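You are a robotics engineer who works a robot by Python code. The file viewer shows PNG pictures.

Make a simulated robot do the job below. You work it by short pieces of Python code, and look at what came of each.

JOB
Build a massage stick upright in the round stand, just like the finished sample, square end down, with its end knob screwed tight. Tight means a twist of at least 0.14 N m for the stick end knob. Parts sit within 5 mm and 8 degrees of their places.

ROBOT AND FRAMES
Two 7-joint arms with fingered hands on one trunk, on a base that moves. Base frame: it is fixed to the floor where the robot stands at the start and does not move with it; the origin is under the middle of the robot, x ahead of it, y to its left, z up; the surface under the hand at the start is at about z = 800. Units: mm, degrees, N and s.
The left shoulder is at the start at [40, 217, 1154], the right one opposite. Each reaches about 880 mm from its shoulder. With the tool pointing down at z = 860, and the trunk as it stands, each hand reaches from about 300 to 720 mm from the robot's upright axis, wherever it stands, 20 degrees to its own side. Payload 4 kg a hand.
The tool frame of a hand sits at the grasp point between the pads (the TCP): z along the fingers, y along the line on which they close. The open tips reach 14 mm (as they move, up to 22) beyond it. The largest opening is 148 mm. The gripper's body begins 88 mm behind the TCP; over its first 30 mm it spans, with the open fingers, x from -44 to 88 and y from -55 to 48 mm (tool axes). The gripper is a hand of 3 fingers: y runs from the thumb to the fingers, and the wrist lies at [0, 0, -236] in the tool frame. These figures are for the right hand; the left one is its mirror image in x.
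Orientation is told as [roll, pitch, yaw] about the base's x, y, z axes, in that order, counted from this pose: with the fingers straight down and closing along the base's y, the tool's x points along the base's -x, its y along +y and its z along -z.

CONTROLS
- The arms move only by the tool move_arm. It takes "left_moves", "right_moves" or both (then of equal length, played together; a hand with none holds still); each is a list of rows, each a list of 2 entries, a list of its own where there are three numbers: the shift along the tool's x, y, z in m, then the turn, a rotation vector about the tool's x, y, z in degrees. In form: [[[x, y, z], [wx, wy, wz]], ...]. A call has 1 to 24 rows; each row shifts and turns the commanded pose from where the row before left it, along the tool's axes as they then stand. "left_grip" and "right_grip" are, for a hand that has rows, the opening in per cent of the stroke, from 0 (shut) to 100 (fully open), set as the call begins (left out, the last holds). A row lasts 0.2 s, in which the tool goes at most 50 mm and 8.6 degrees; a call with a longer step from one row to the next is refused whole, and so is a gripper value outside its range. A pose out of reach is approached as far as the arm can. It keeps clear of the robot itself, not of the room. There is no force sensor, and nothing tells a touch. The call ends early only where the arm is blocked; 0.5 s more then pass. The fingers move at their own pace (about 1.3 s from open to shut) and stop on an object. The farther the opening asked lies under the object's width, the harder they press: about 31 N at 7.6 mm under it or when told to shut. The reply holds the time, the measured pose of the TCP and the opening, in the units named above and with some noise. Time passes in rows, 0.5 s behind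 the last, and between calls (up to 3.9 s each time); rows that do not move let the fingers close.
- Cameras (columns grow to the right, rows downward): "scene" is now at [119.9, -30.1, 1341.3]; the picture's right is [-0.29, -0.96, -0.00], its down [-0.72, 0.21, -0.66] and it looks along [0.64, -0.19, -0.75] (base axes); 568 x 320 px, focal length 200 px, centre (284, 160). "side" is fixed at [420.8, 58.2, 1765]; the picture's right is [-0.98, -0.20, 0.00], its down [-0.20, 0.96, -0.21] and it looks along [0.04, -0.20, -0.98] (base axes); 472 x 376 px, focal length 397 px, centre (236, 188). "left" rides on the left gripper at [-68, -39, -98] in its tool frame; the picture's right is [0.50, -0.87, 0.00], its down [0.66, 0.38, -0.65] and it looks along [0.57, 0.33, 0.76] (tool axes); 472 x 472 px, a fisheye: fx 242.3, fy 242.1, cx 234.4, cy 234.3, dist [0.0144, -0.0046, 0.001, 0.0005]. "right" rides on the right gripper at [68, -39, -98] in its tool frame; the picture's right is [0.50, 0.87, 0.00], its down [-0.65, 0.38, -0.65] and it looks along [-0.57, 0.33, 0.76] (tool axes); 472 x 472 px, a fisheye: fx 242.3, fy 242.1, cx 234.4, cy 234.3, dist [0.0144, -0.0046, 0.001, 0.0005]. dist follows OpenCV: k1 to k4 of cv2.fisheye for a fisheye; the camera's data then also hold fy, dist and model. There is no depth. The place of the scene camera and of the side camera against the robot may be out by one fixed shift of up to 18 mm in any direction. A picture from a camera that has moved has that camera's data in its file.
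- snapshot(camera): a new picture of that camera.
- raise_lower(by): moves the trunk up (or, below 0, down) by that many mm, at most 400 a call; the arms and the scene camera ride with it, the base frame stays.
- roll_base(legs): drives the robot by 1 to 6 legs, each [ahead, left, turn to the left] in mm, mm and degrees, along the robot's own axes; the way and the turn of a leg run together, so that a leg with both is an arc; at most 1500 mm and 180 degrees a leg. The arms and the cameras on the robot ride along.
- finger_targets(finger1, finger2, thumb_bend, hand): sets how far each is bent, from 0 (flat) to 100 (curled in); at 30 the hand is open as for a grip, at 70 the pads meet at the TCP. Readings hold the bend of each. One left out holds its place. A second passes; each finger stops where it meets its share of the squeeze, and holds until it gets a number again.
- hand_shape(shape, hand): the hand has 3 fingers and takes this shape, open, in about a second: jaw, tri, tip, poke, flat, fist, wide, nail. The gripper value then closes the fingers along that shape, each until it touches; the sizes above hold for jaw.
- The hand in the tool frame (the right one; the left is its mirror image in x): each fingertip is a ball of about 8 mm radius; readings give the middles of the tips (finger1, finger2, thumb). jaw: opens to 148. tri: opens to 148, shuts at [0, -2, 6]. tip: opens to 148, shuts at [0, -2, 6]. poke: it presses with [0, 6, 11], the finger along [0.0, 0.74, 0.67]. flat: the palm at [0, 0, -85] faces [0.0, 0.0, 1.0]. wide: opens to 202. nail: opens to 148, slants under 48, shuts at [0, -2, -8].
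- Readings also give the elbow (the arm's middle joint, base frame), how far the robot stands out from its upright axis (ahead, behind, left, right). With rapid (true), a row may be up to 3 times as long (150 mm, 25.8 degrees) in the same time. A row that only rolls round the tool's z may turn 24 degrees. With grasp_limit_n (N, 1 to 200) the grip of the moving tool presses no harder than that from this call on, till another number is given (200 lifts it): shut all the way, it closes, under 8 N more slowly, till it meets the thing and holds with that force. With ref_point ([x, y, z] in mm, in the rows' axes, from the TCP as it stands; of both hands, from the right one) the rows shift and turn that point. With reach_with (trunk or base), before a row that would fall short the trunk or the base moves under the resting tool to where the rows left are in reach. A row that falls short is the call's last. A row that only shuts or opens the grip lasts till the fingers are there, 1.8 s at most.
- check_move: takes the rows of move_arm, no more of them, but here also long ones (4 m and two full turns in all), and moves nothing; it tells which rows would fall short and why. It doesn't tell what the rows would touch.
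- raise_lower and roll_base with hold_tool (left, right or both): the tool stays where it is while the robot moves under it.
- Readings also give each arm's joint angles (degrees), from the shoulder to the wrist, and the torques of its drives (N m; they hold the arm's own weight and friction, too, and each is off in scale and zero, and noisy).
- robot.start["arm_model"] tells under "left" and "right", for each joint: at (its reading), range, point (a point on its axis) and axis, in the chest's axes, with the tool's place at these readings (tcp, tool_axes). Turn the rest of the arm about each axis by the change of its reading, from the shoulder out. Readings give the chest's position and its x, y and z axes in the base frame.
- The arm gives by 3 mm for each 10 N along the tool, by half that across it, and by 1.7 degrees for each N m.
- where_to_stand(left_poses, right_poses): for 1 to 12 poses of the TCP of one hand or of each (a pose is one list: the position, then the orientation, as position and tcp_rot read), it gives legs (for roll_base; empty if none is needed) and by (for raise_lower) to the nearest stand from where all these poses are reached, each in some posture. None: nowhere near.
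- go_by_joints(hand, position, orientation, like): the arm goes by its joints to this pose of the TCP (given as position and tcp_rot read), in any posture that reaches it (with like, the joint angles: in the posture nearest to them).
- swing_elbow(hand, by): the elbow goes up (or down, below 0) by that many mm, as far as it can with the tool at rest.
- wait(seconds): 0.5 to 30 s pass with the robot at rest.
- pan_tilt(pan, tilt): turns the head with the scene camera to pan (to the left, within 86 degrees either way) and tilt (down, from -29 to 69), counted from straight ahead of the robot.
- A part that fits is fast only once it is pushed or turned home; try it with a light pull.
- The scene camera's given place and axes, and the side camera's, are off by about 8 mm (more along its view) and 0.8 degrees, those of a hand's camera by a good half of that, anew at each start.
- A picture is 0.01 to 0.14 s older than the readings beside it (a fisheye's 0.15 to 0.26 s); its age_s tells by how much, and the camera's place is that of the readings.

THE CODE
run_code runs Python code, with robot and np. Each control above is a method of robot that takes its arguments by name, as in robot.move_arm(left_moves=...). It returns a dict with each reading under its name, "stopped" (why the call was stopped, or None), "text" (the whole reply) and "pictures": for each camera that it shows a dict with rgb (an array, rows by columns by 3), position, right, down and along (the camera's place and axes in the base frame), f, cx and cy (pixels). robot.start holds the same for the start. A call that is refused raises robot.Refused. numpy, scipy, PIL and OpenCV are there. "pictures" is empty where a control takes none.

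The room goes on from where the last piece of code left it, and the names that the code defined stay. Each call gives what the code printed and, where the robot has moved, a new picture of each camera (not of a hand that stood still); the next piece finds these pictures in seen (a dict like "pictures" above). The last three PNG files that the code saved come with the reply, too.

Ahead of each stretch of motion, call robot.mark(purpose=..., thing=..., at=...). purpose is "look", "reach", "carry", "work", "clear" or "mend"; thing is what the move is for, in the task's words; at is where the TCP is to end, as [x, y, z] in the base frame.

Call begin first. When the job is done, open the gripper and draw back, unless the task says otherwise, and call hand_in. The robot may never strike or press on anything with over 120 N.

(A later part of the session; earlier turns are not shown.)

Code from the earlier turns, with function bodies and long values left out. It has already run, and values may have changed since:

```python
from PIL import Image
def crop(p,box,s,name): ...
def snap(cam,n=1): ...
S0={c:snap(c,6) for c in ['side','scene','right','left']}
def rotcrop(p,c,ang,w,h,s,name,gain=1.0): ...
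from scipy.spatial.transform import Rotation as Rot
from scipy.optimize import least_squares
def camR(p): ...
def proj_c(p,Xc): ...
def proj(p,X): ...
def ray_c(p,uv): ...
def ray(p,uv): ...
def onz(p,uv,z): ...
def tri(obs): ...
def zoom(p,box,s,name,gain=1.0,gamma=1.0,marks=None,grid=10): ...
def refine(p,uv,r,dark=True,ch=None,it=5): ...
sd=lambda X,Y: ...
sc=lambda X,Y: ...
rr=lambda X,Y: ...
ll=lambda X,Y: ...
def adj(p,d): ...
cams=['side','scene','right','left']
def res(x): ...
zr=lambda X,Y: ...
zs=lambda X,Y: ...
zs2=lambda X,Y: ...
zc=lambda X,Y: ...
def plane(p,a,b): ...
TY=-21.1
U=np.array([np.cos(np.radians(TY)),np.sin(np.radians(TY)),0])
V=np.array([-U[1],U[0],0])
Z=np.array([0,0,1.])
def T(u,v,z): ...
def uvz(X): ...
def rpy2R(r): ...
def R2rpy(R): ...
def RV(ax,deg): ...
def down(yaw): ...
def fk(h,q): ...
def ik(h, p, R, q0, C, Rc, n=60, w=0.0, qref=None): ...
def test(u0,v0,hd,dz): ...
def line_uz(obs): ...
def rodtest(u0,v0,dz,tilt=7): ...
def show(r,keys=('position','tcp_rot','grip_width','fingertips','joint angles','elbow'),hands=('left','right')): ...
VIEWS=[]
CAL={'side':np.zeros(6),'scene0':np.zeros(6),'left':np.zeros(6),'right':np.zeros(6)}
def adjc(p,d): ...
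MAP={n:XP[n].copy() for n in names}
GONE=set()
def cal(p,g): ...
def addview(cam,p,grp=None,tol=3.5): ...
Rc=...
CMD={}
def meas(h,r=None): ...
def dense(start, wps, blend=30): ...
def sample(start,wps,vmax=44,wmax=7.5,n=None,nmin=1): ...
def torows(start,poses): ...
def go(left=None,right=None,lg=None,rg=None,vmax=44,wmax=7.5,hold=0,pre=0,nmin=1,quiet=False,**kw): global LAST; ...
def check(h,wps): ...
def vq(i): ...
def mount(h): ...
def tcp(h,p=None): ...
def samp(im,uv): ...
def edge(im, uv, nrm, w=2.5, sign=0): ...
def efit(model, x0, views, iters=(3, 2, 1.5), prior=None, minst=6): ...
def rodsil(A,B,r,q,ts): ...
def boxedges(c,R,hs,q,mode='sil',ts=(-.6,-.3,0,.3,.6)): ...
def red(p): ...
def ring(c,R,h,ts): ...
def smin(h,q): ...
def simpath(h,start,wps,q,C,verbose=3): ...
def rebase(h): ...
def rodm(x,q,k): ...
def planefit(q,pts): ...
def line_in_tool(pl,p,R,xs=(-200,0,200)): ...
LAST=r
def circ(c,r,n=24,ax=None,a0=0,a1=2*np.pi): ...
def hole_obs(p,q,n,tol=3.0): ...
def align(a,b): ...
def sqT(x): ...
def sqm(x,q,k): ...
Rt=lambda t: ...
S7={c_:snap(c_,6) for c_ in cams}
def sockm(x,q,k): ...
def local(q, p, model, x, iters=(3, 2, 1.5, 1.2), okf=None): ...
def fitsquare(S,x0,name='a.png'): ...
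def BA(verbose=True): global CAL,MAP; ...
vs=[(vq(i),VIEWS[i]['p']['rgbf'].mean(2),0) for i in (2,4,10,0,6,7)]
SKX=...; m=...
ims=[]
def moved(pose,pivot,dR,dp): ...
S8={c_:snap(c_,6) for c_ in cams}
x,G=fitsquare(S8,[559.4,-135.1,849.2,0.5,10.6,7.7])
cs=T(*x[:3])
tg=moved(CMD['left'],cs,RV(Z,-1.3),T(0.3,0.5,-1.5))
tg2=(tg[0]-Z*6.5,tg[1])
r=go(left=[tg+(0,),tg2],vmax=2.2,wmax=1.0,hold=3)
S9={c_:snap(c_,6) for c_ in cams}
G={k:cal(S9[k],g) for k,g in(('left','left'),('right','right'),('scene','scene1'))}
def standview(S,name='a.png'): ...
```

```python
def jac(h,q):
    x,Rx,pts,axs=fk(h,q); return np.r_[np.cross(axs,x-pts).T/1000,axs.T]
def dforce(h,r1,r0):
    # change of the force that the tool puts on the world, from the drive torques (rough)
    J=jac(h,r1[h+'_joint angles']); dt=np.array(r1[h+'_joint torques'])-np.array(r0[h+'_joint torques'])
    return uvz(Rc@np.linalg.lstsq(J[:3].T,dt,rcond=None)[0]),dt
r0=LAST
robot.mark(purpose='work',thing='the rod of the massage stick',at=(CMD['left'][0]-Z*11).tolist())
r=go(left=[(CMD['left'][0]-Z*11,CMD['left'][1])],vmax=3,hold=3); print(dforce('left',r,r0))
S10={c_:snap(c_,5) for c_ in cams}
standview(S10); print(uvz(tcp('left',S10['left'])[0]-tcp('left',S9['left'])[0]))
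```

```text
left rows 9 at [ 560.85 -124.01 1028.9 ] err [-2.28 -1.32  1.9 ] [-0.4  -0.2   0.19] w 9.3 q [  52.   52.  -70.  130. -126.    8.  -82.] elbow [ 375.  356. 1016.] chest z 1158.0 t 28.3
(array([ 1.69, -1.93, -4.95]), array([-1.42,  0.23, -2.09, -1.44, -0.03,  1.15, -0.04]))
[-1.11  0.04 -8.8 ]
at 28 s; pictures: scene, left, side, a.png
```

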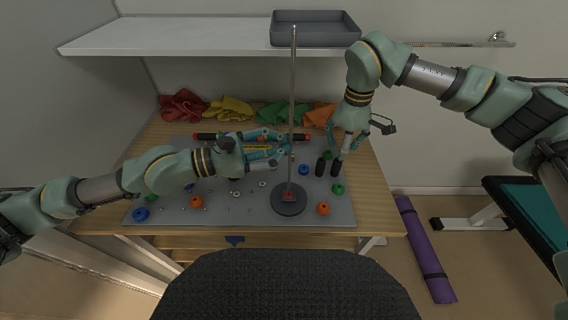

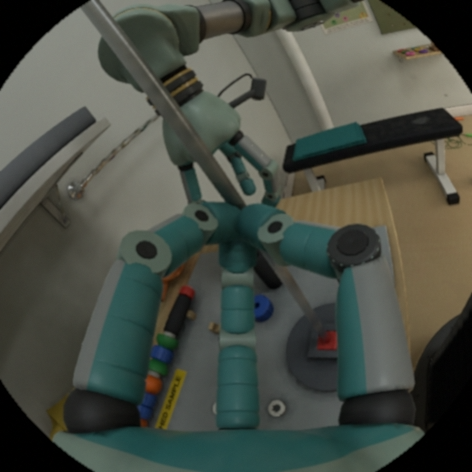

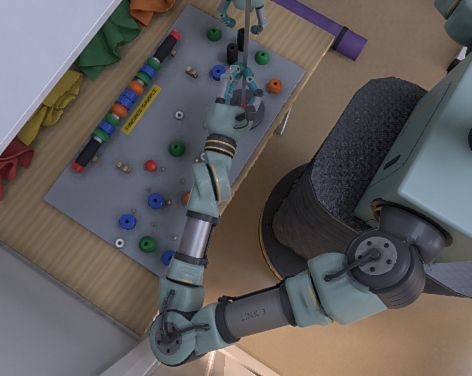

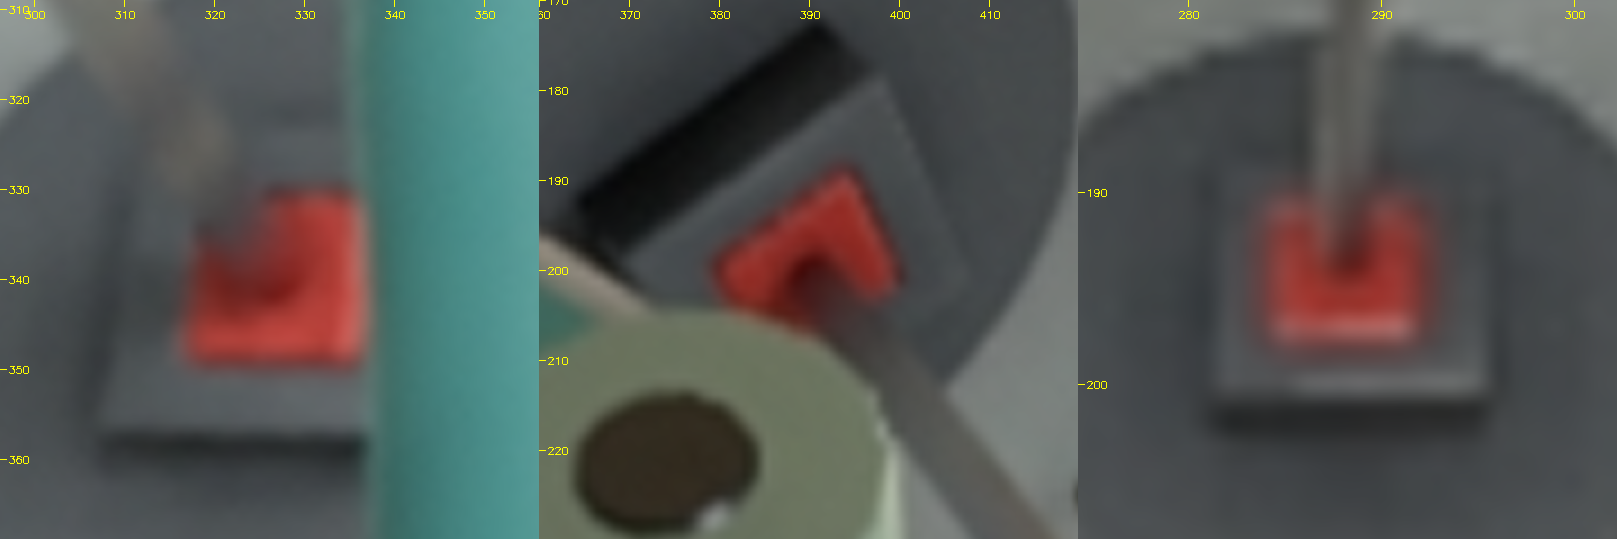

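```python
r=go(left=[(CMD['left'][0]-Z*3.5,CMD['left'][1])],vmax=2,hold=2); print(dforce('left',r,r0))
Sa={c_:snap(c_,3) for c_ in('left','right','scene')}; standview(Sa,'a.png')
r=go(left=[(CMD['left'][0]+Z*8,CMD['left'][1])],vmax=2.5,hold=3); print(dforce('left',r,r0))
Sb={c_:snap(c_,3) for c_ in('left','right','scene')}; standview(Sb,'b.png')
print(uvz(tcp('left',Sa['left'])[0]),uvz(tcp('left',Sb['left'])[0]),uvz(tcp('left',S10['left'])[0]))
```

```text
left rows 4 at [ 560.59 -123.9  1028.6 ] err [-2.54 -1.21  5.1 ] [-0.71 -0.45 -0.01] w 9.3 q [  53.   52.  -70.  130. -125.    7.  -82.] elbow [ 372.  359. 1018.] chest z 1156.9 t 29.2
(array([  2.58,  -2.34, -10.76]), array([-3.3 ,  1.02, -4.58, -3.01,  0.05,  2.31, -0.02]))
left rows 8 at [ 563.06 -123.37 1031.  ] err [-0.07 -0.68 -0.5 ] [-0.09  0.05  0.09] w 9.3 q [  53.   52.  -69.  130. -126.    9.  -82.] elbow [ 376.  355. 1016.] chest z 1157.9 t 30.9
(array([ 1.12, -2.1 ,  0.11]), array([ 0.8 , -0.51, -0.48, -0.14,  0.08, -0.01,  0.05]))
[ 560.69 -122.74 1029.47] [ 563.6  -124.58 1031.  ] [ 561.08 -123.67 1028.68]
at 31 s; pictures: scene, side, a.png, b.png
```

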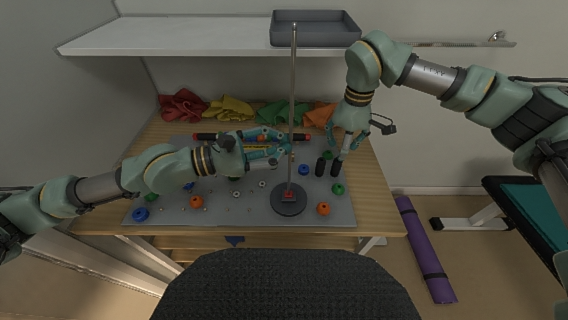

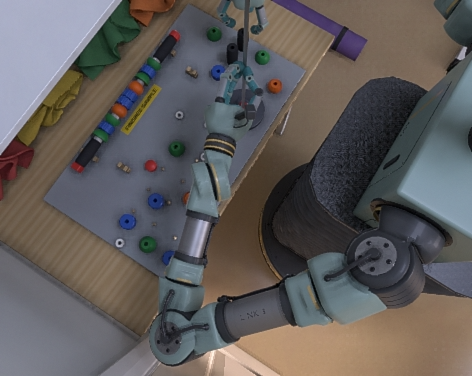

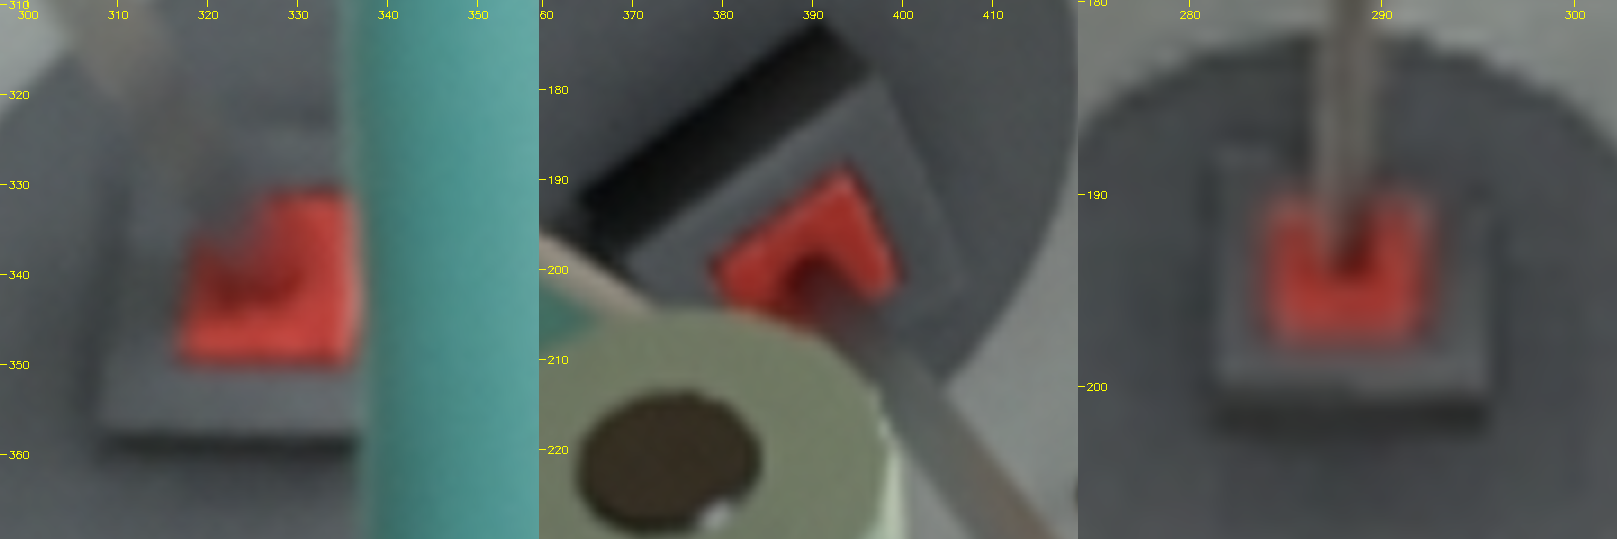

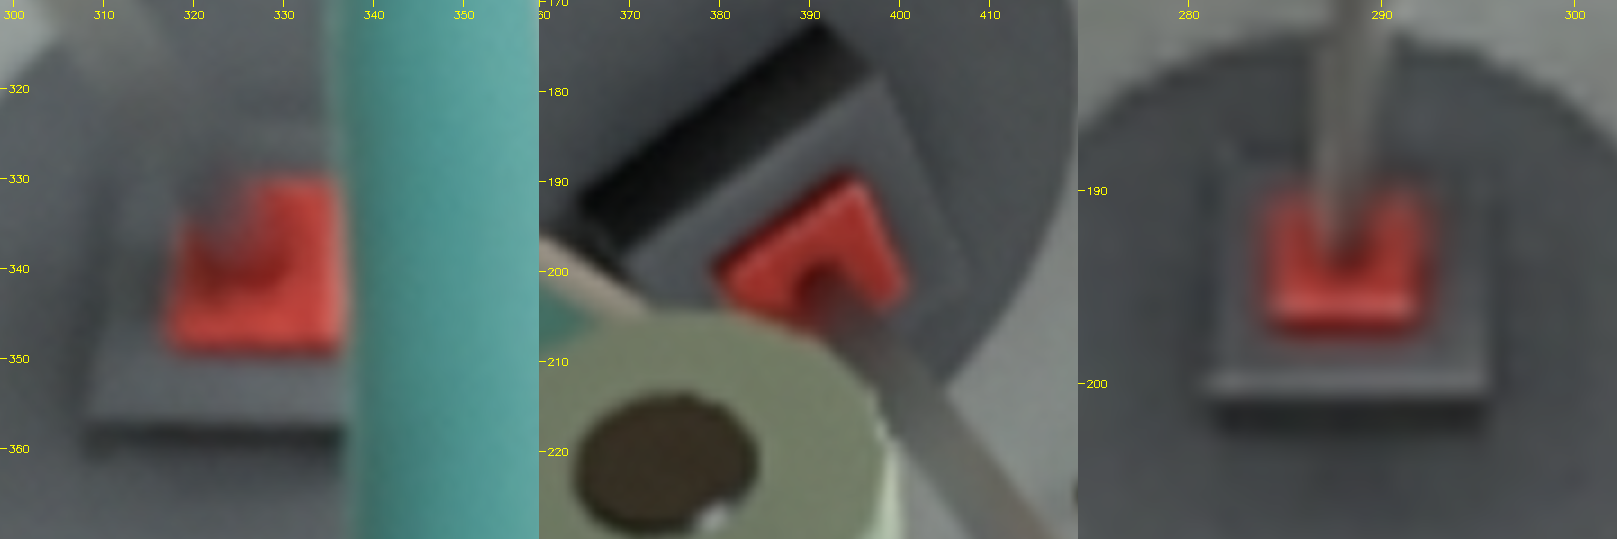

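```python
q0l,q0s,q0r=vq(3),vq(1),vq(2)
a=zoom(S0['left'],(110,260,230,390),5,None,1.3); b=zoom(S0['scene'],(0,120,130,250),5,None,1.8); c=zoom(S0['right'],(400,260,472,390),5,None,1.8)
Image.fromarray(np.hstack([a,b,c])).save('a.png')
X,e=tri([(q0l,(200,359)),(q0s,(42,226))]); print('handle end',uvz(X),e)
X,e=tri([(q0l,(146,334)),(q0s,(82,177))]); print('handle root',uvz(X),e)
X,e=tri([(q0l,(166,336)),(q0s,(88,172))]); print('handle knee',uvz(X),e)
RODP=T(SKX[0],SKX[1],0)
def hand_spheres(h,p,R,w=40):
    s=1 if h=='right' else -1; rho=w/2+8; L=[]
    for a in(30,150,270):
        d=np.array([np.cos(np.radians(a)),np.sin(np.radians(a)),0]); L+=[(d*rho+[0,0,5],9),(d*(rho*.5+36)+[0,0,-30],13),(d*44+[0,0,-80],13)]
    L+=[(np.array([0,0,-115.]),52),(np.array([0,0,-175.]),42),(np.array([0,0,-236.]),60),(np.array([s*72,-41.5,-105.]),26),(np.array([s*70,-40,-140.]),14)]
    return np.array([p+R@c for c,r in L]),np.array([r for c,r in L])
def clear(h,wps,w=40,ztop=1250,rr=4,q=None,start=None,skip=0,verbose=False):
    start=start or CMD[h]; ps=sample(start,wps,n=max(12,sample(start,wps))); q=np.array(LAST[h+'_joint angles']) if q is None else q
    C=np.array(LAST['chest position']); best=dict(rod=1e9,shelf=1e9,wall=1e9); emax=0
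    for k,(p,R) in enumerate(ps):
        q,e,a,pts=ik(h,p,R,q,C,Rc); emax=max(emax,e)
        X,r=hand_spheres(h,p,R,w)
        X=np.r_[X,np.linspace(pts[3],pts[5],6)]; r=np.r_[r,[55,45,40,40,45,50]]
        Y=uvz(X); d=np.hypot(np.hypot(Y[:,0]-SKX[0],Y[:,1]-SKX[1]),np.clip(Y[:,2]-ztop,0,None))-r-rr
        ds=np.hypot(np.clip(787-Y[:,0],0,None),np.clip(np.abs(Y[:,2]-1165)-45,0,None))-r
        if k>=skip: best['rod']=min(best['rod'],d.min())
        best['shelf']=min(best['shelf'],ds.min()); best['wall']=min(best['wall'],(448-Y[:,1]-r).min())
        if verbose: print(k,q.round(),uvz(pts[3]).round(),d.min().round(),d.argmin())
    print(h,{k:round(float(v)) for k,v in best.items()},'ik err',round(emax,1),'q end',q.round()); return q
p,R=CMD['left']; Rd=down(TY); rv=Rot.from_matrix(Rd@R.T).as_rotvec(); Rt=lambda t:Rot.from_rotvec(rv*t).as_matrix()@R
wl=[(p-R[:,2]*35,R,15),(T(585,-45,985),Rt(.45),40),(np.r_[MAP['W2'][:2],880],Rd)]
clear('left',wl,w=36,verbose=True)
```

```text
handle end [ 217.51  406.81 1018.98] [array([-0.79,  0.91]), array([1.96, 0.41])]
handle root [ 325.37  454.35 1008.51] [array([ 5.6 , -5.62]), array([-7.58, -3.17])]
handle knee [ 327.08  424.46 1018.86] [array([ 1.87, -1.97]), array([-2.57, -0.99])]
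0 [  58.   56.  -77.  130. -120.    2.  -83.] [ 369.  376. 1044.] 20.0 6
1 [  51.   58.  -66.  133. -122.   14.  -82.] [ 348.  385. 1032.] 32.0 6
2 [  48.   57.  -59.  135. -130.   27.  -77.] [ 345.  382. 1021.] 34.0 6
3 [  48.   56.  -56.  137. -135.   38.  -71.] [ 350.  379. 1021.] 36.0 6
4 [  51.   55.  -56.  138. -138.   48.  -67.] [ 360.  375. 1027.] 40.0 6
5 [  54.   54.  -57.  138. -141.   58.  -64.] [ 373.  369. 1034.] 44.0 6
6 [  58.   52.  -59.  138. -142.   67.  -62.] [ 388.  360. 1042.] 47.0 6
7 [  62.   49.  -61.  137. -144.   76.  -60.] [ 405.  350. 1050.] 50.0 6
8 [  66.   47.  -64.  135. -144.   84.  -58.] [ 423.  337. 1059.] 47.0 7
9 [  69.   43.  -66.  132. -145.   91.  -56.] [ 440.  321. 1067.] 42.0 7
10 [  72.   40.  -69.  128. -145.   97.  -55.] [ 455.  304. 1075.] 37.0 7
11 [  74.   37.  -72.  124. -144.  102.  -54.] [ 470.  286. 1081.] 34.0 7
12 [  76.   34.  -75.  119. -143.  106.  -53.] [ 483.  268. 1087.] 33.0 7
13 [  77.   30.  -77.  114. -142.  110.  -53.] [ 494.  249. 1091.] 35.0 7
14 [  78.   27.  -80.  107. -140.  114.  -53.] [ 503.  229. 1094.] 38.0 7
15 [  79.   24.  -81.  102. -139.  116.  -53.] [ 509.  214. 1095.] 33.0 11
16 [  79.   23.  -82.  100. -139.  117.  -54.] [ 512.  207. 1096.] 32.0 11
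left {'rod': 20, 'shelf': 116, 'wall': 8} ik err 0.0 q end [  79.   23.  -82.  100. -139.  117.  -54.]
at 31 s; pictures: a.png
```

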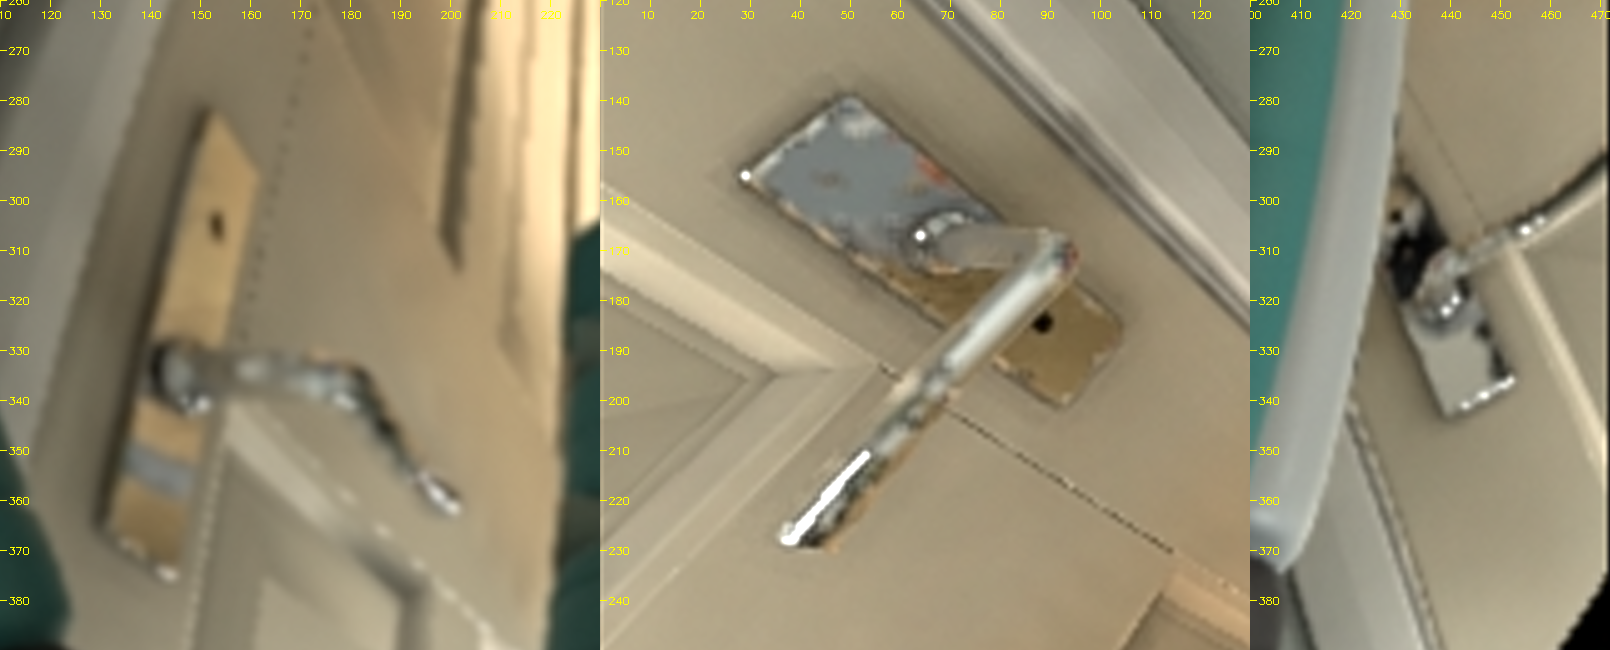

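```python
K_,e=tri([(q0l,(180.5,337)),(q0s,(91.5,170.5))]); print('knee',uvz(K_),e)
E_,e=tri([(q0l,(200,360.5)),(q0s,(40,227))]); print('end',uvz(E_),e)
Ro,e=tri([(q0l,(146,335)),(q0s,(67,168))]); print('root',uvz(Ro),e)
HANDLE=np.r_[np.linspace(Ro,K_,5),np.linspace(K_,E_,10)]
sd_now=snap('side',4); qs=cal(sd_now,'side'); print(proj(qs,HANDLE).round())
zoom(sd_now,(120,270,280,376),8,'a.png',1.3,marks=np.r_[proj(qs,HANDLE),proj(qs,np.array(LAST['left_elbow']))])
print('gap centre',np.linalg.norm(HANDLE-np.array(LAST['left_elbow']),axis=1).min())
def clear(h,wps,w=40,ztop=1250,rr=4,q=None,start=None,skip=0,verbose=False,C=None):
    start=start or CMD[h]; ps=sample(start,wps,n=max(12,sample(start,wps))); q=np.array(LAST[h+'_joint angles']) if q is None else q
    C=np.array(LAST['chest position']) if C is None else C; best=dict(rod=1e9,shelf=1e9,wall=1e9,handle=1e9); emax=0
    for k,(p,R) in enumerate(ps):
        q,e,a,pts=ik(h,p,R,q,C,Rc); emax=max(emax,e)
        X,r=hand_spheres(h,p,R,w)
        X=np.r_[X,np.linspace(pts[3],pts[5],6)]; r=np.r_[r,[55,45,40,40,45,50]]
        Y=uvz(X); d=np.hypot(np.hypot(Y[:,0]-SKX[0],Y[:,1]-SKX[1]),np.clip(Y[:,2]-ztop,0,None))-r-rr
        ds=np.hypot(np.clip(787-Y[:,0],0,None),np.clip(np.abs(Y[:,2]-1165)-45,0,None))-r
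        dh=np.linalg.norm(HANDLE-pts[3],axis=1).min()
        if k>=skip: best['rod']=min(best['rod'],d.min())
        best['shelf']=min(best['shelf'],ds.min()); best['wall']=min(best['wall'],(448-Y[:,1]-r).min()); best['handle']=min(best['handle'],dh-64)
        if verbose: print(k,q.round(),uvz(pts[3]).round(),d.min().round(),d.argmin(),round(dh))
    print(h,{k:round(float(v)) for k,v in best.items()},'ik err',round(emax,1),'q end',q.round()); return q
p,R=CMD['left']
R1=R@RV([0,1,0],25)
if R1[2,2]>0: R1=R@RV([0,1,0],-25)
rv=Rot.from_matrix(Rd@R1.T).as_rotvec(); Rt=lambda t:Rot.from_rotvec(rv*t).as_matrix()@R1
wl=[(p-R[:,2]*24,R1,10),(T(590,-60,1005),Rt(.5),30),(np.r_[MAP['W2'][:2],880],Rd)]
clear('left',wl,w=56,verbose=True)
```

```text
knee [ 325.42  405.32 1023.92] [array([-0.55,  0.59]), array([0.77, 0.28])]
end [ 215.26  406.98 1020.76] [array([-0.62,  0.72]), array([1.56, 0.33])]
root [ 328.27  460.1  1022.14] [array([-0.21,  0.23]), array([0.31, 0.13])]
[[172. 405.]
 [177. 398.]
 [182. 391.]
 [186. 384.]
 [191. 377.]
 [191. 377.]
 [197. 381.]
 [203. 385.]
 [209. 389.]
 [215. 394.]
 [221. 398.]
 [226. 402.]
 [232. 406.]
 [238. 410.]
 [244. 415.]]
gap centre 71.83325516545487
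0 [  57.   52.  -72.  130. -124.   13.  -83.] [ 382.  362. 1033.] 13.0 3 72
1 [  64.   54.  -74.  132. -122.   22.  -83.] [ 390.  367. 1061.] 14.0 3 84
2 [  71.   54.  -76.  133. -120.   31.  -84.] [ 398.  368. 1087.] 16.0 3 103
3 [  76.   53.  -77.  134. -120.   40.  -82.] [ 407.  365. 1106.] 22.0 3 122
4 [  79.   52.  -77.  134. -123.   49.  -76.] [ 414.  360. 1117.] 24.0 6 136
5 [  81.   51.  -78.  134. -126.   56.  -71.] [ 423.  354. 1126.] 21.0 6 150
6 [  84.   49.  -79.  134. -127.   63.  -66.] [ 432.  346. 1137.] 21.0 6 167
7 [  87.   47.  -80.  132. -128.   70.  -62.] [ 442.  336. 1148.] 23.0 6 184
8 [  89.   44.  -81.  130. -128.   76.  -59.] [ 452.  325. 1157.] 26.0 6 201
9 [  90.   42.  -83.  128. -128.   81.  -56.] [ 462.  312. 1165.] 26.0 7 217
10 [  91.   39.  -85.  125. -127.   86.  -53.] [ 473.  297. 1169.] 23.0 7 233
11 [  91.   36.  -88.  121. -128.   90.  -51.] [ 483.  281. 1168.] 21.0 7 247
12 [  91.   33.  -90.  117. -127.   93.  -48.] [ 493.  263. 1165.] 21.0 7 261
13 [  90.   30.  -92.  112. -127.   96.  -47.] [ 502.  246. 1160.] 26.0 7 274
14 [  90.   27.  -94.  106. -125.   99.  -45.] [ 510.  228. 1154.] 32.0 7 287
15 [  89.   25.  -95.  102. -124.  100.  -45.] [ 515.  215. 1149.] 32.0 11 296
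16 [  88.   23.  -96.  100. -124.  101.  -45.] [ 517.  208. 1146.] 32.0 11 301
left {'rod': 13, 'shelf': 116, 'wall': 25, 'handle': 8} ik err 0.0 q end [  88.   23.  -96.  100. -124.  101.  -45.]
at 31 s; pictures: a.png
```

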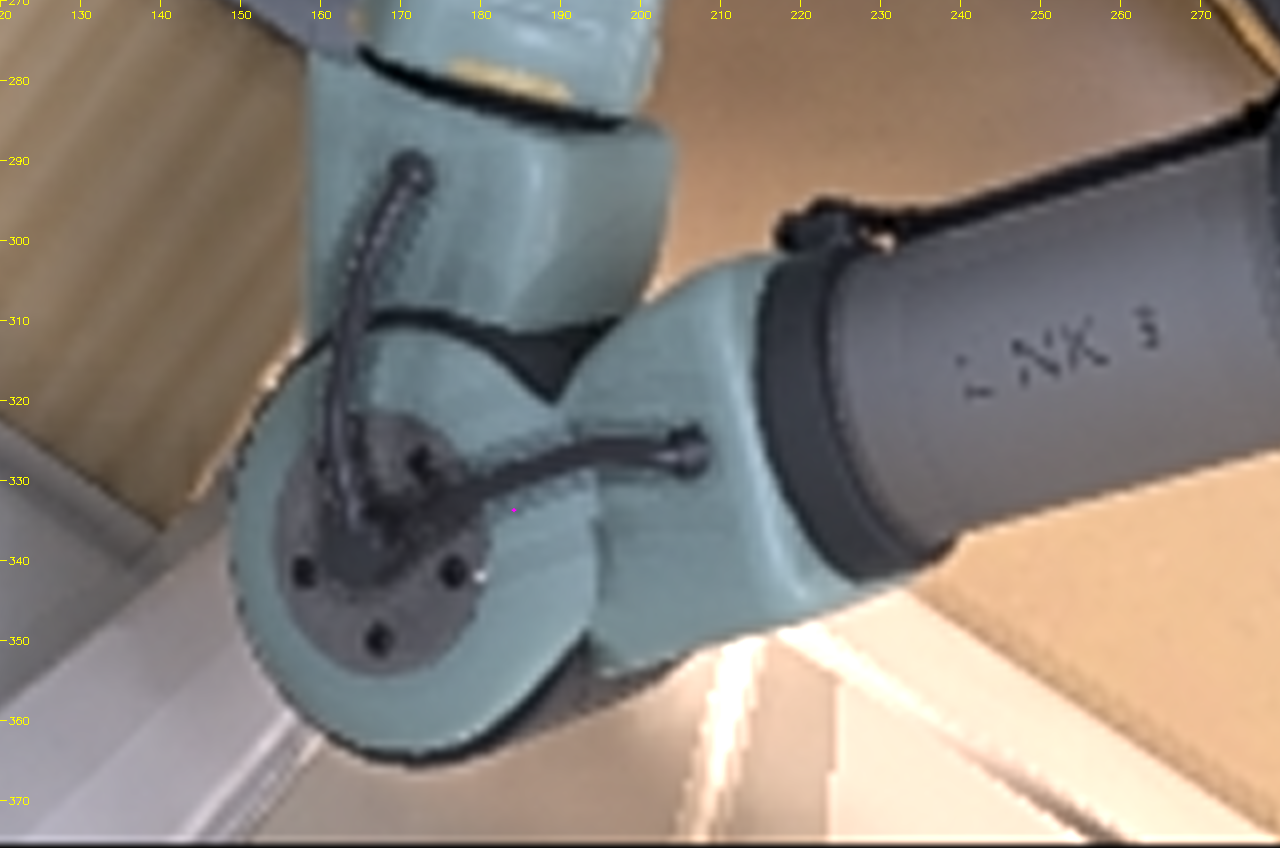

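```python
r=go(left=[(CMD['left'][0]-Z*3.6,CMD['left'][1])],vmax=2,hold=1); print(dforce('left',r,r0))
robot.mark(purpose='clear',thing='the rod of the massage stick',at=np.r_[MAP['W2'][:2],880].tolist())
r=go(left=[],lg=28,hold=3); show(r,hands=('left',))
Sb={c_:snap(c_,4) for c_ in('left','right','scene')}; standview(Sb,'a.png')
```

```text
left rows 3 at [ 561.38 -122.63 1029.7 ] err [-1.75  0.07  1.8 ] [-0.31 -0.15  0.09] w 9.3 q [  52.   52.  -69.  130. -125.    8.  -82.] elbow [ 373.  355. 1018.] chest z 1157.9 t 31.6
(array([ 1.31, -0.85, -3.56]), array([-1.04,  0.39, -1.55, -1.24,  0.04,  0.47, -0.07]))
left rows 4 at [ 561.48 -123.44 1028.7 ] err [-1.65 -0.75  0.8 ] [-0.17 -0.01  0.19] w 40.2 q [  52.   52.  -70.  130. -125.    8.  -82.] elbow [ 373.  355. 1018.] chest z 1157.9 t 33.2
t 33.2 stopped None base [73.0, -165.8, -21.2] chest [80.0, -167.8, 1157.9]
left uvz [ 561.48 -123.44 1028.7 ] rot [-20.6, -89.0, -71.9] w 40.2 tips [[-24.8, 13.7, 6.5], [24.8, 14.9, 5.6], [0.2, -28.9, 5.5]] q [52.5, 51.7, -69.5, 129.8, -125.4, 8.4, -82.4] elbow [ 373.  355. 1018.]
at 33 s; pictures: scene, left, side, a.png
```

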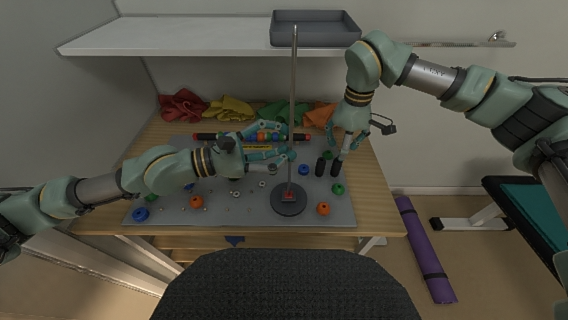

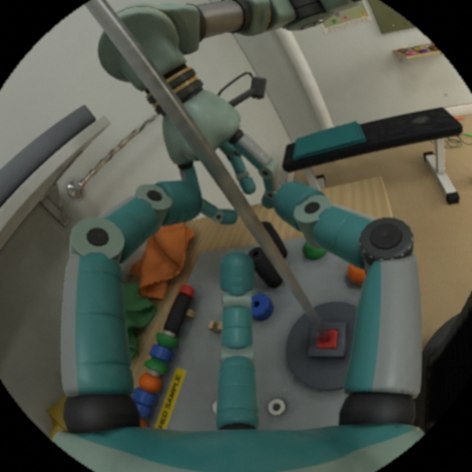

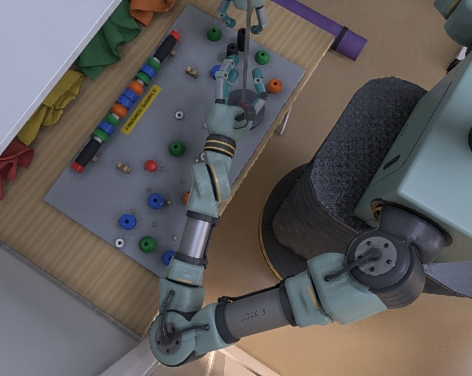

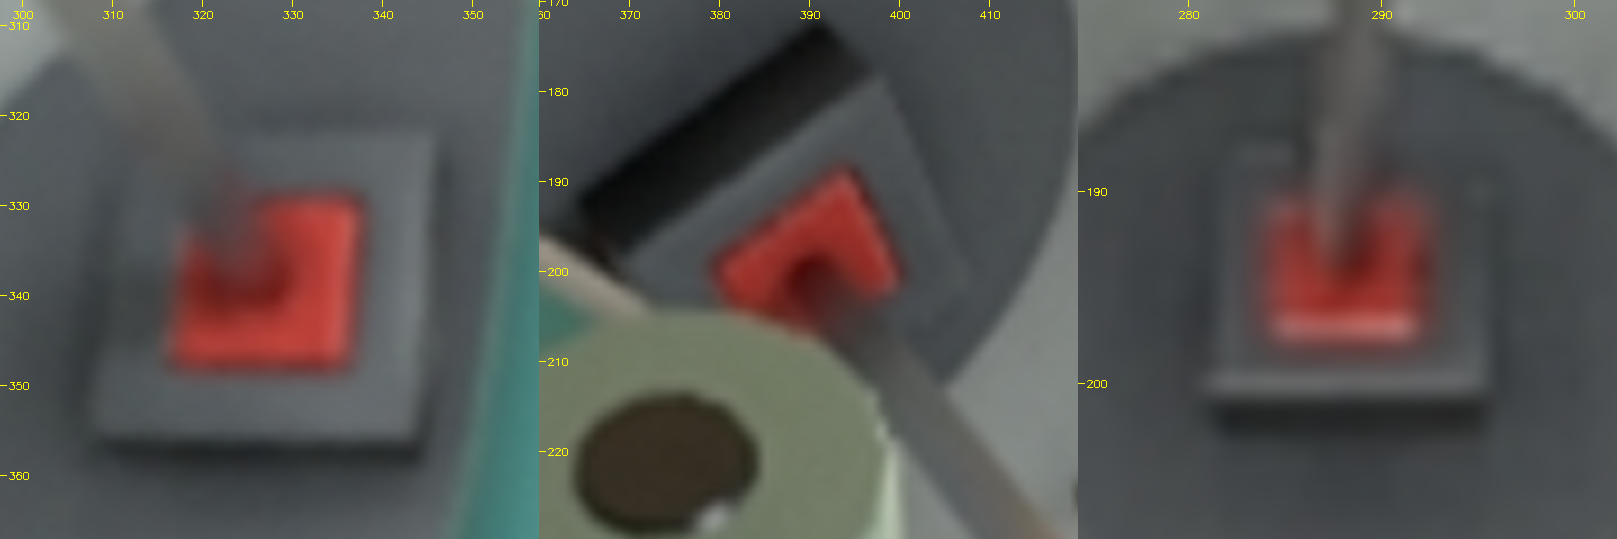

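```python
def part_offset(h,n,S=None,tol=8):
    S=S or snap(h,4); q=cal(S,h); u=hole_obs(S,q,n,tol); p,R=tcp(h,S)
    if u is None: print('not found',n); return MAP[n]-p,S
    X=onz(q,u,MAP[n][2]); print(n,'seen',uvz(X),'map',uvz(MAP[n])); return X-p,S
off,_=part_offset('right','K2',Sb['right'])
pr,Rr=tcp('right',Sb['right']); print(uvz(pr),R2rpy(Rr))
CMD['right']=(pr,Rr)
pk=pr+off+Z*(-30+5.5); Rk=down(TY+15)
p,R=CMD['left']
R1=R@RV([0,1,0],25)
if R1[2,2]>0: R1=R@RV([0,1,0],-25)
rv=Rot.from_matrix(Rd@R1.T).as_rotvec(); Rt=lambda t:Rot.from_rotvec(rv*t).as_matrix()@R1
wl=[(p-R[:,2]*26,R1,10),(T(592,-48,1005),Rt(.5),30),(np.r_[MAP['W2'][:2],875],Rd)]
clear('left',wl,w=40); clear('right',[(pk,Rk)],w=46)
robot.mark(purpose='reach',thing='first black grip',at=pk.tolist())
r=go(left=wl,right=[(pk+Z*40,Rk,10),(pk,Rk)],vmax=30,wmax=6.5,hold=3)
S11={c_:snap(c_,4) for c_ in cams}
part_offset('right','K2',S11['right']); print(uvz(tcp('right',S11['right'])[0]))
addview('left',S11['left'],tol=7)
```

```text
K2 seen [ 656.3  -284.98  881.7 ] map [ 655.69 -284.58  881.7 ]
[ 650.26 -284.95  937.43] [-0.23  0.01 -6.01]
left {'rod': 10, 'shelf': 117, 'wall': 23, 'handle': 8} ik err 0.0 q end [  88.   23.  -96.  100. -124.  100.  -45.]
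right {'rod': 111, 'shelf': 72, 'wall': 672, 'handle': 867} ik err 0.0 q end [  77.   32.  -82.   92. -137.  111.   98.]
left rows 23 at [607.95 -55.24 873.8 ] err [-2.64 -1.75 -1.2 ] [-0.1  0.1 -0.1] w 40.4 q [  89.   24.  -97.  101. -123.  100.  -43.] elbow [ 515.  207. 1147.] chest z 1157.5 t 38.6
right rows 23 at [ 656.86 -284.51  856.8 ] err [ 0.56  0.48 -0.4 ] [ 0.17  0.15 -0.1 ] w 45.9 q [  78.   32.  -82.   93. -137.  112.   99.] elbow [ 489. -512. 1092.] chest z 1157.5 t 38.6
K2 seen [ 655.02 -285.31  881.7 ] map [ 655.69 -284.58  881.7 ]
[ 656.28 -286.17  855.71]
left {'W1': [1.2, 1.2]}
at 39 s; pictures: scene, right, left, side
```

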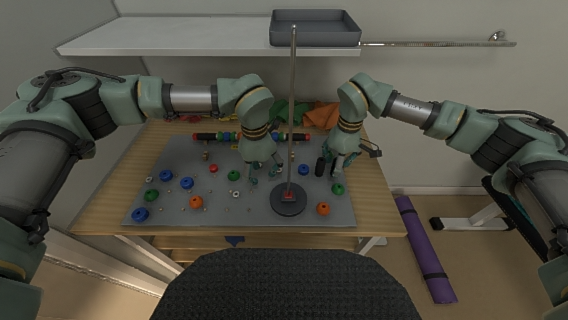

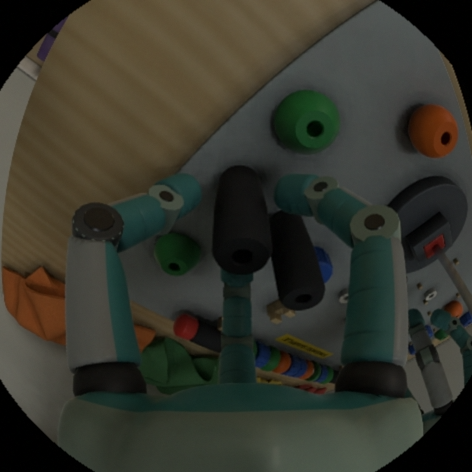

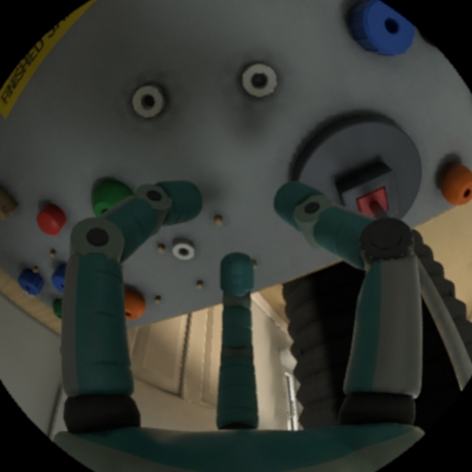

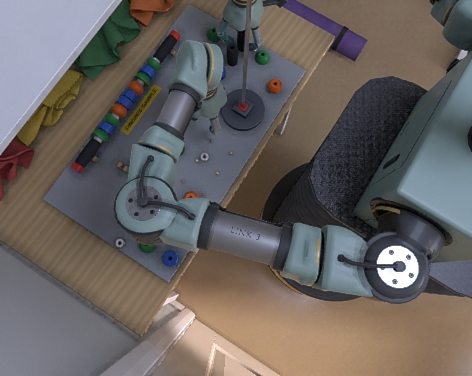

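```python
ql=cal(S11['left'],'left'); sq=cal(S11['scene'],'scene1'); qs=cal(S11['side'],'side')
print(uvz(onz(ql,(260,80),817.5)),uvz(onz(ql,(148,101),817.5)),uvz(onz(ql,(183,250),817.5)))
P_=np.array([MAP[n] for n in MAP])
zoom(S11['left'],(0,0,472,330),3,'a.png',1.6,marks=proj(ql,P_),grid=20)
a=zoom(S11['scene'],(200,120,340,225),7,None,1.6,marks=proj(sq,P_)); b=zoom(Sb['scene'],(200,120,340,225),7,None,1.6,marks=proj(cal(Sb['scene'],'scene1'),P_))
Image.fromarray(np.vstack([b,a])).save('b.png')
print(r['text'])
```

```text
[660.28 -99.4  817.5 ] [685.02 -36.36 817.5 ] [573.34  18.69 817.5 ]
t: 38.6
left_position: [547.3, -270.4, 873.8]
left_tcp_rot: [-0.1, 0.1, -21.2]
left_grip_width: 40.4
left_shape: jaw
left_bend: [59.0, 59.0, 59.0]
left_fingertips: [[-24.8, 13.7, 6.5], [24.8, 14.9, 5.6], [0.2, -28.9, 5.5]]
left_joint angles: [89.0, 24.0, -96.9, 101.4, -123.2, 99.7, -42.9]
left_joint torques: [21.09, 0.45, 4.68, -2.29, -0.32, 0.03, 0.14]
left_elbow: [554.9, 7.8, 1147.4]
right_position: [510.4, -501.9, 856.8]
right_tcp_rot: [0.2, 0.1, -6.2]
right_grip_width: 45.9
right_shape: jaw
right_bend: [58.0, 58.0, 58.0]
right_fingertips: [[26.0, 14.7, 5.7], [-26.3, 14.9, 4.8], [-0.4, -30.4, 6.0]]
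right_joint angles: [77.9, 31.7, -82.4, 92.8, -136.7, 111.7, 99.1]
right_joint torques: [19.35, 0.85, 7.53, 1.11, 0.02, -0.04, 0.07]
right_elbow: [271.7, -653.2, 1091.6]
left joints allow a turn about the tool's z of: [130.0, -240.0]
right joints allow a turn about the tool's z of: [90.0, -280.0]
trunk travel left (down, up): [-329.0, 177.0]
robot x, y, heading: [73.0, -165.8, -21.2]
stands out: [586.0, 276.0, 399.0, 453.0]
chest position: [80.0, -169.1, 1157.5]
chest axes: [[0.9325, -0.3611, -0.0051], [0.3611, 0.9325, 0.0003], [0.0046, -0.0021, 1.0]]
head pan, tilt: [0.0, 47.9]
at 39 s; pictures: a.png, b.png
```

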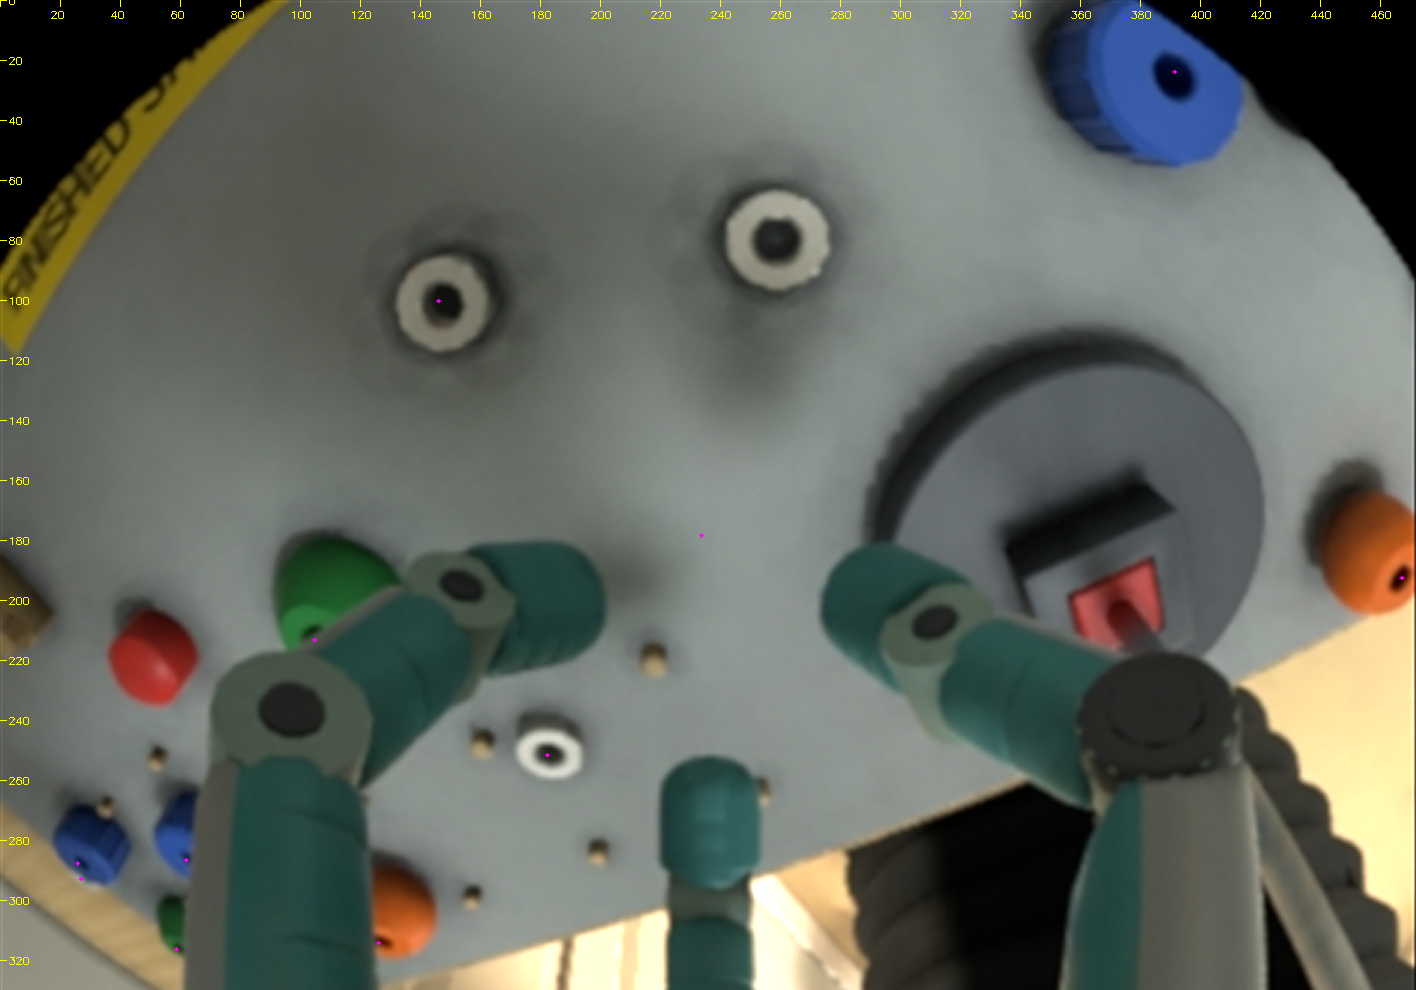

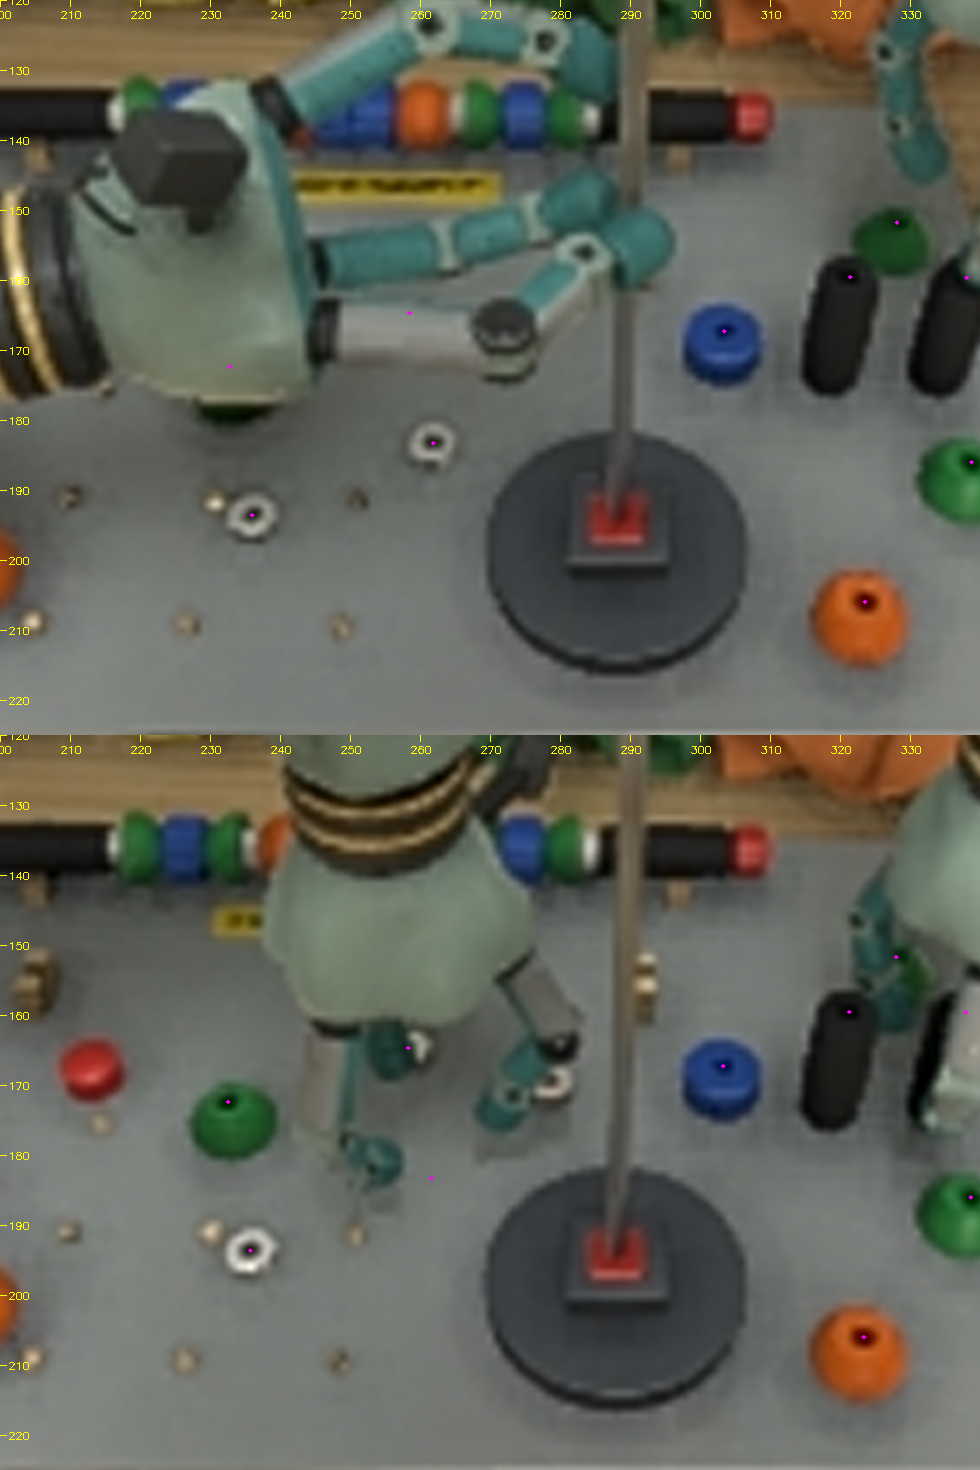

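```python
def relocate(n,X):
    old=n+'_%d'%len(MAP); MAP[old]=MAP[n].copy(); GONE.add(old)
    for v in VIEWS:
        if n in v['obs']: v['obs'][old]=v['obs'].pop(n)
    MAP[n]=np.array(X,float)
relocate('W2',onz(ql,(258.7,79.7),MAP['W1'][2]))
off,_=part_offset('left','W2',S11['left'])
pl,Rl=tcp('left',S11['left']); CMD['left']=(pl,Rl)
robot.mark(purpose='reach',thing='first black grip',at=CMD['right'][0].tolist())
r=go(right=[(CMD['right'][0]+T(-1.2,1.0,0),CMD['right'][1])],left=[(np.r_[(pl+off)[:2],870],Rd)],vmax=25,lg=22)
r=go(right=[],rg=0,grasp_limit_n=8,hold=2); show(r)
S12={c_:snap(c_,4) for c_ in('left','right')}
zoom(S12['right'],(150,130,330,310),5,'a.png',2.6,.75)
```

```text
W2 seen [660.44 -98.7  817.5 ] map [660.78 -98.83 817.5 ]
left rows 3 at [662.53 -99.46 871.5 ] err [ 2.09 -0.77  1.5 ] [ 0.   0.2 -0.1] w 32.5 q [  89.   14.  -98.   83. -120.   99.  -51.] elbow [ 531.  148. 1150.] chest z 1158.4 t 39.7
right rows 3 at [ 656.22 -284.22  857.2 ] err [ 1.11 -0.24 -0.  ] [ 0.17  0.15 -0.1 ] w 45.9 q [  78.   32.  -82.   93. -137.  112.   99.] elbow [ 488. -513. 1093.] chest z 1158.4 t 39.7
right rows 3 at [ 656.47 -284.87  857.2 ] err [ 1.36 -0.89 -0.  ] [ 0.17  0.15 -0.1 ] w 24.8 q [  78.   32.  -82.   93. -137.  112.   99.] elbow [ 488. -513. 1093.] chest z 1158.4 t 42.0
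t 42.0 stopped None base [73.0, -165.8, -21.2] chest [79.6, -170.5, 1158.4]
left uvz [662.27 -99.35 871.5 ] rot [-0.1, 0.1, -21.2] w 32.4 tips [[-20.8, 12.3, 5.9], [21.1, 11.9, 6.8], [-0.3, -23.5, 6.1]] q [88.9, 14.3, -97.4, 83.4, -120.5, 98.6, -51.0] elbow [ 530.  150. 1148.]
right uvz [ 656.47 -284.87  857.2 ] rot [0.2, 0.1, -6.2] w 24.8 tips [[18.6, 10.4, 6.1], [-17.8, 10.0, 4.9], [0.7, -17.8, 4.7]] q [77.9, 31.7, -82.4, 93.1, -136.7, 111.8, 99.3] elbow [ 488. -513. 1093.]
at 42 s; pictures: scene, right, left, side, a.png
```

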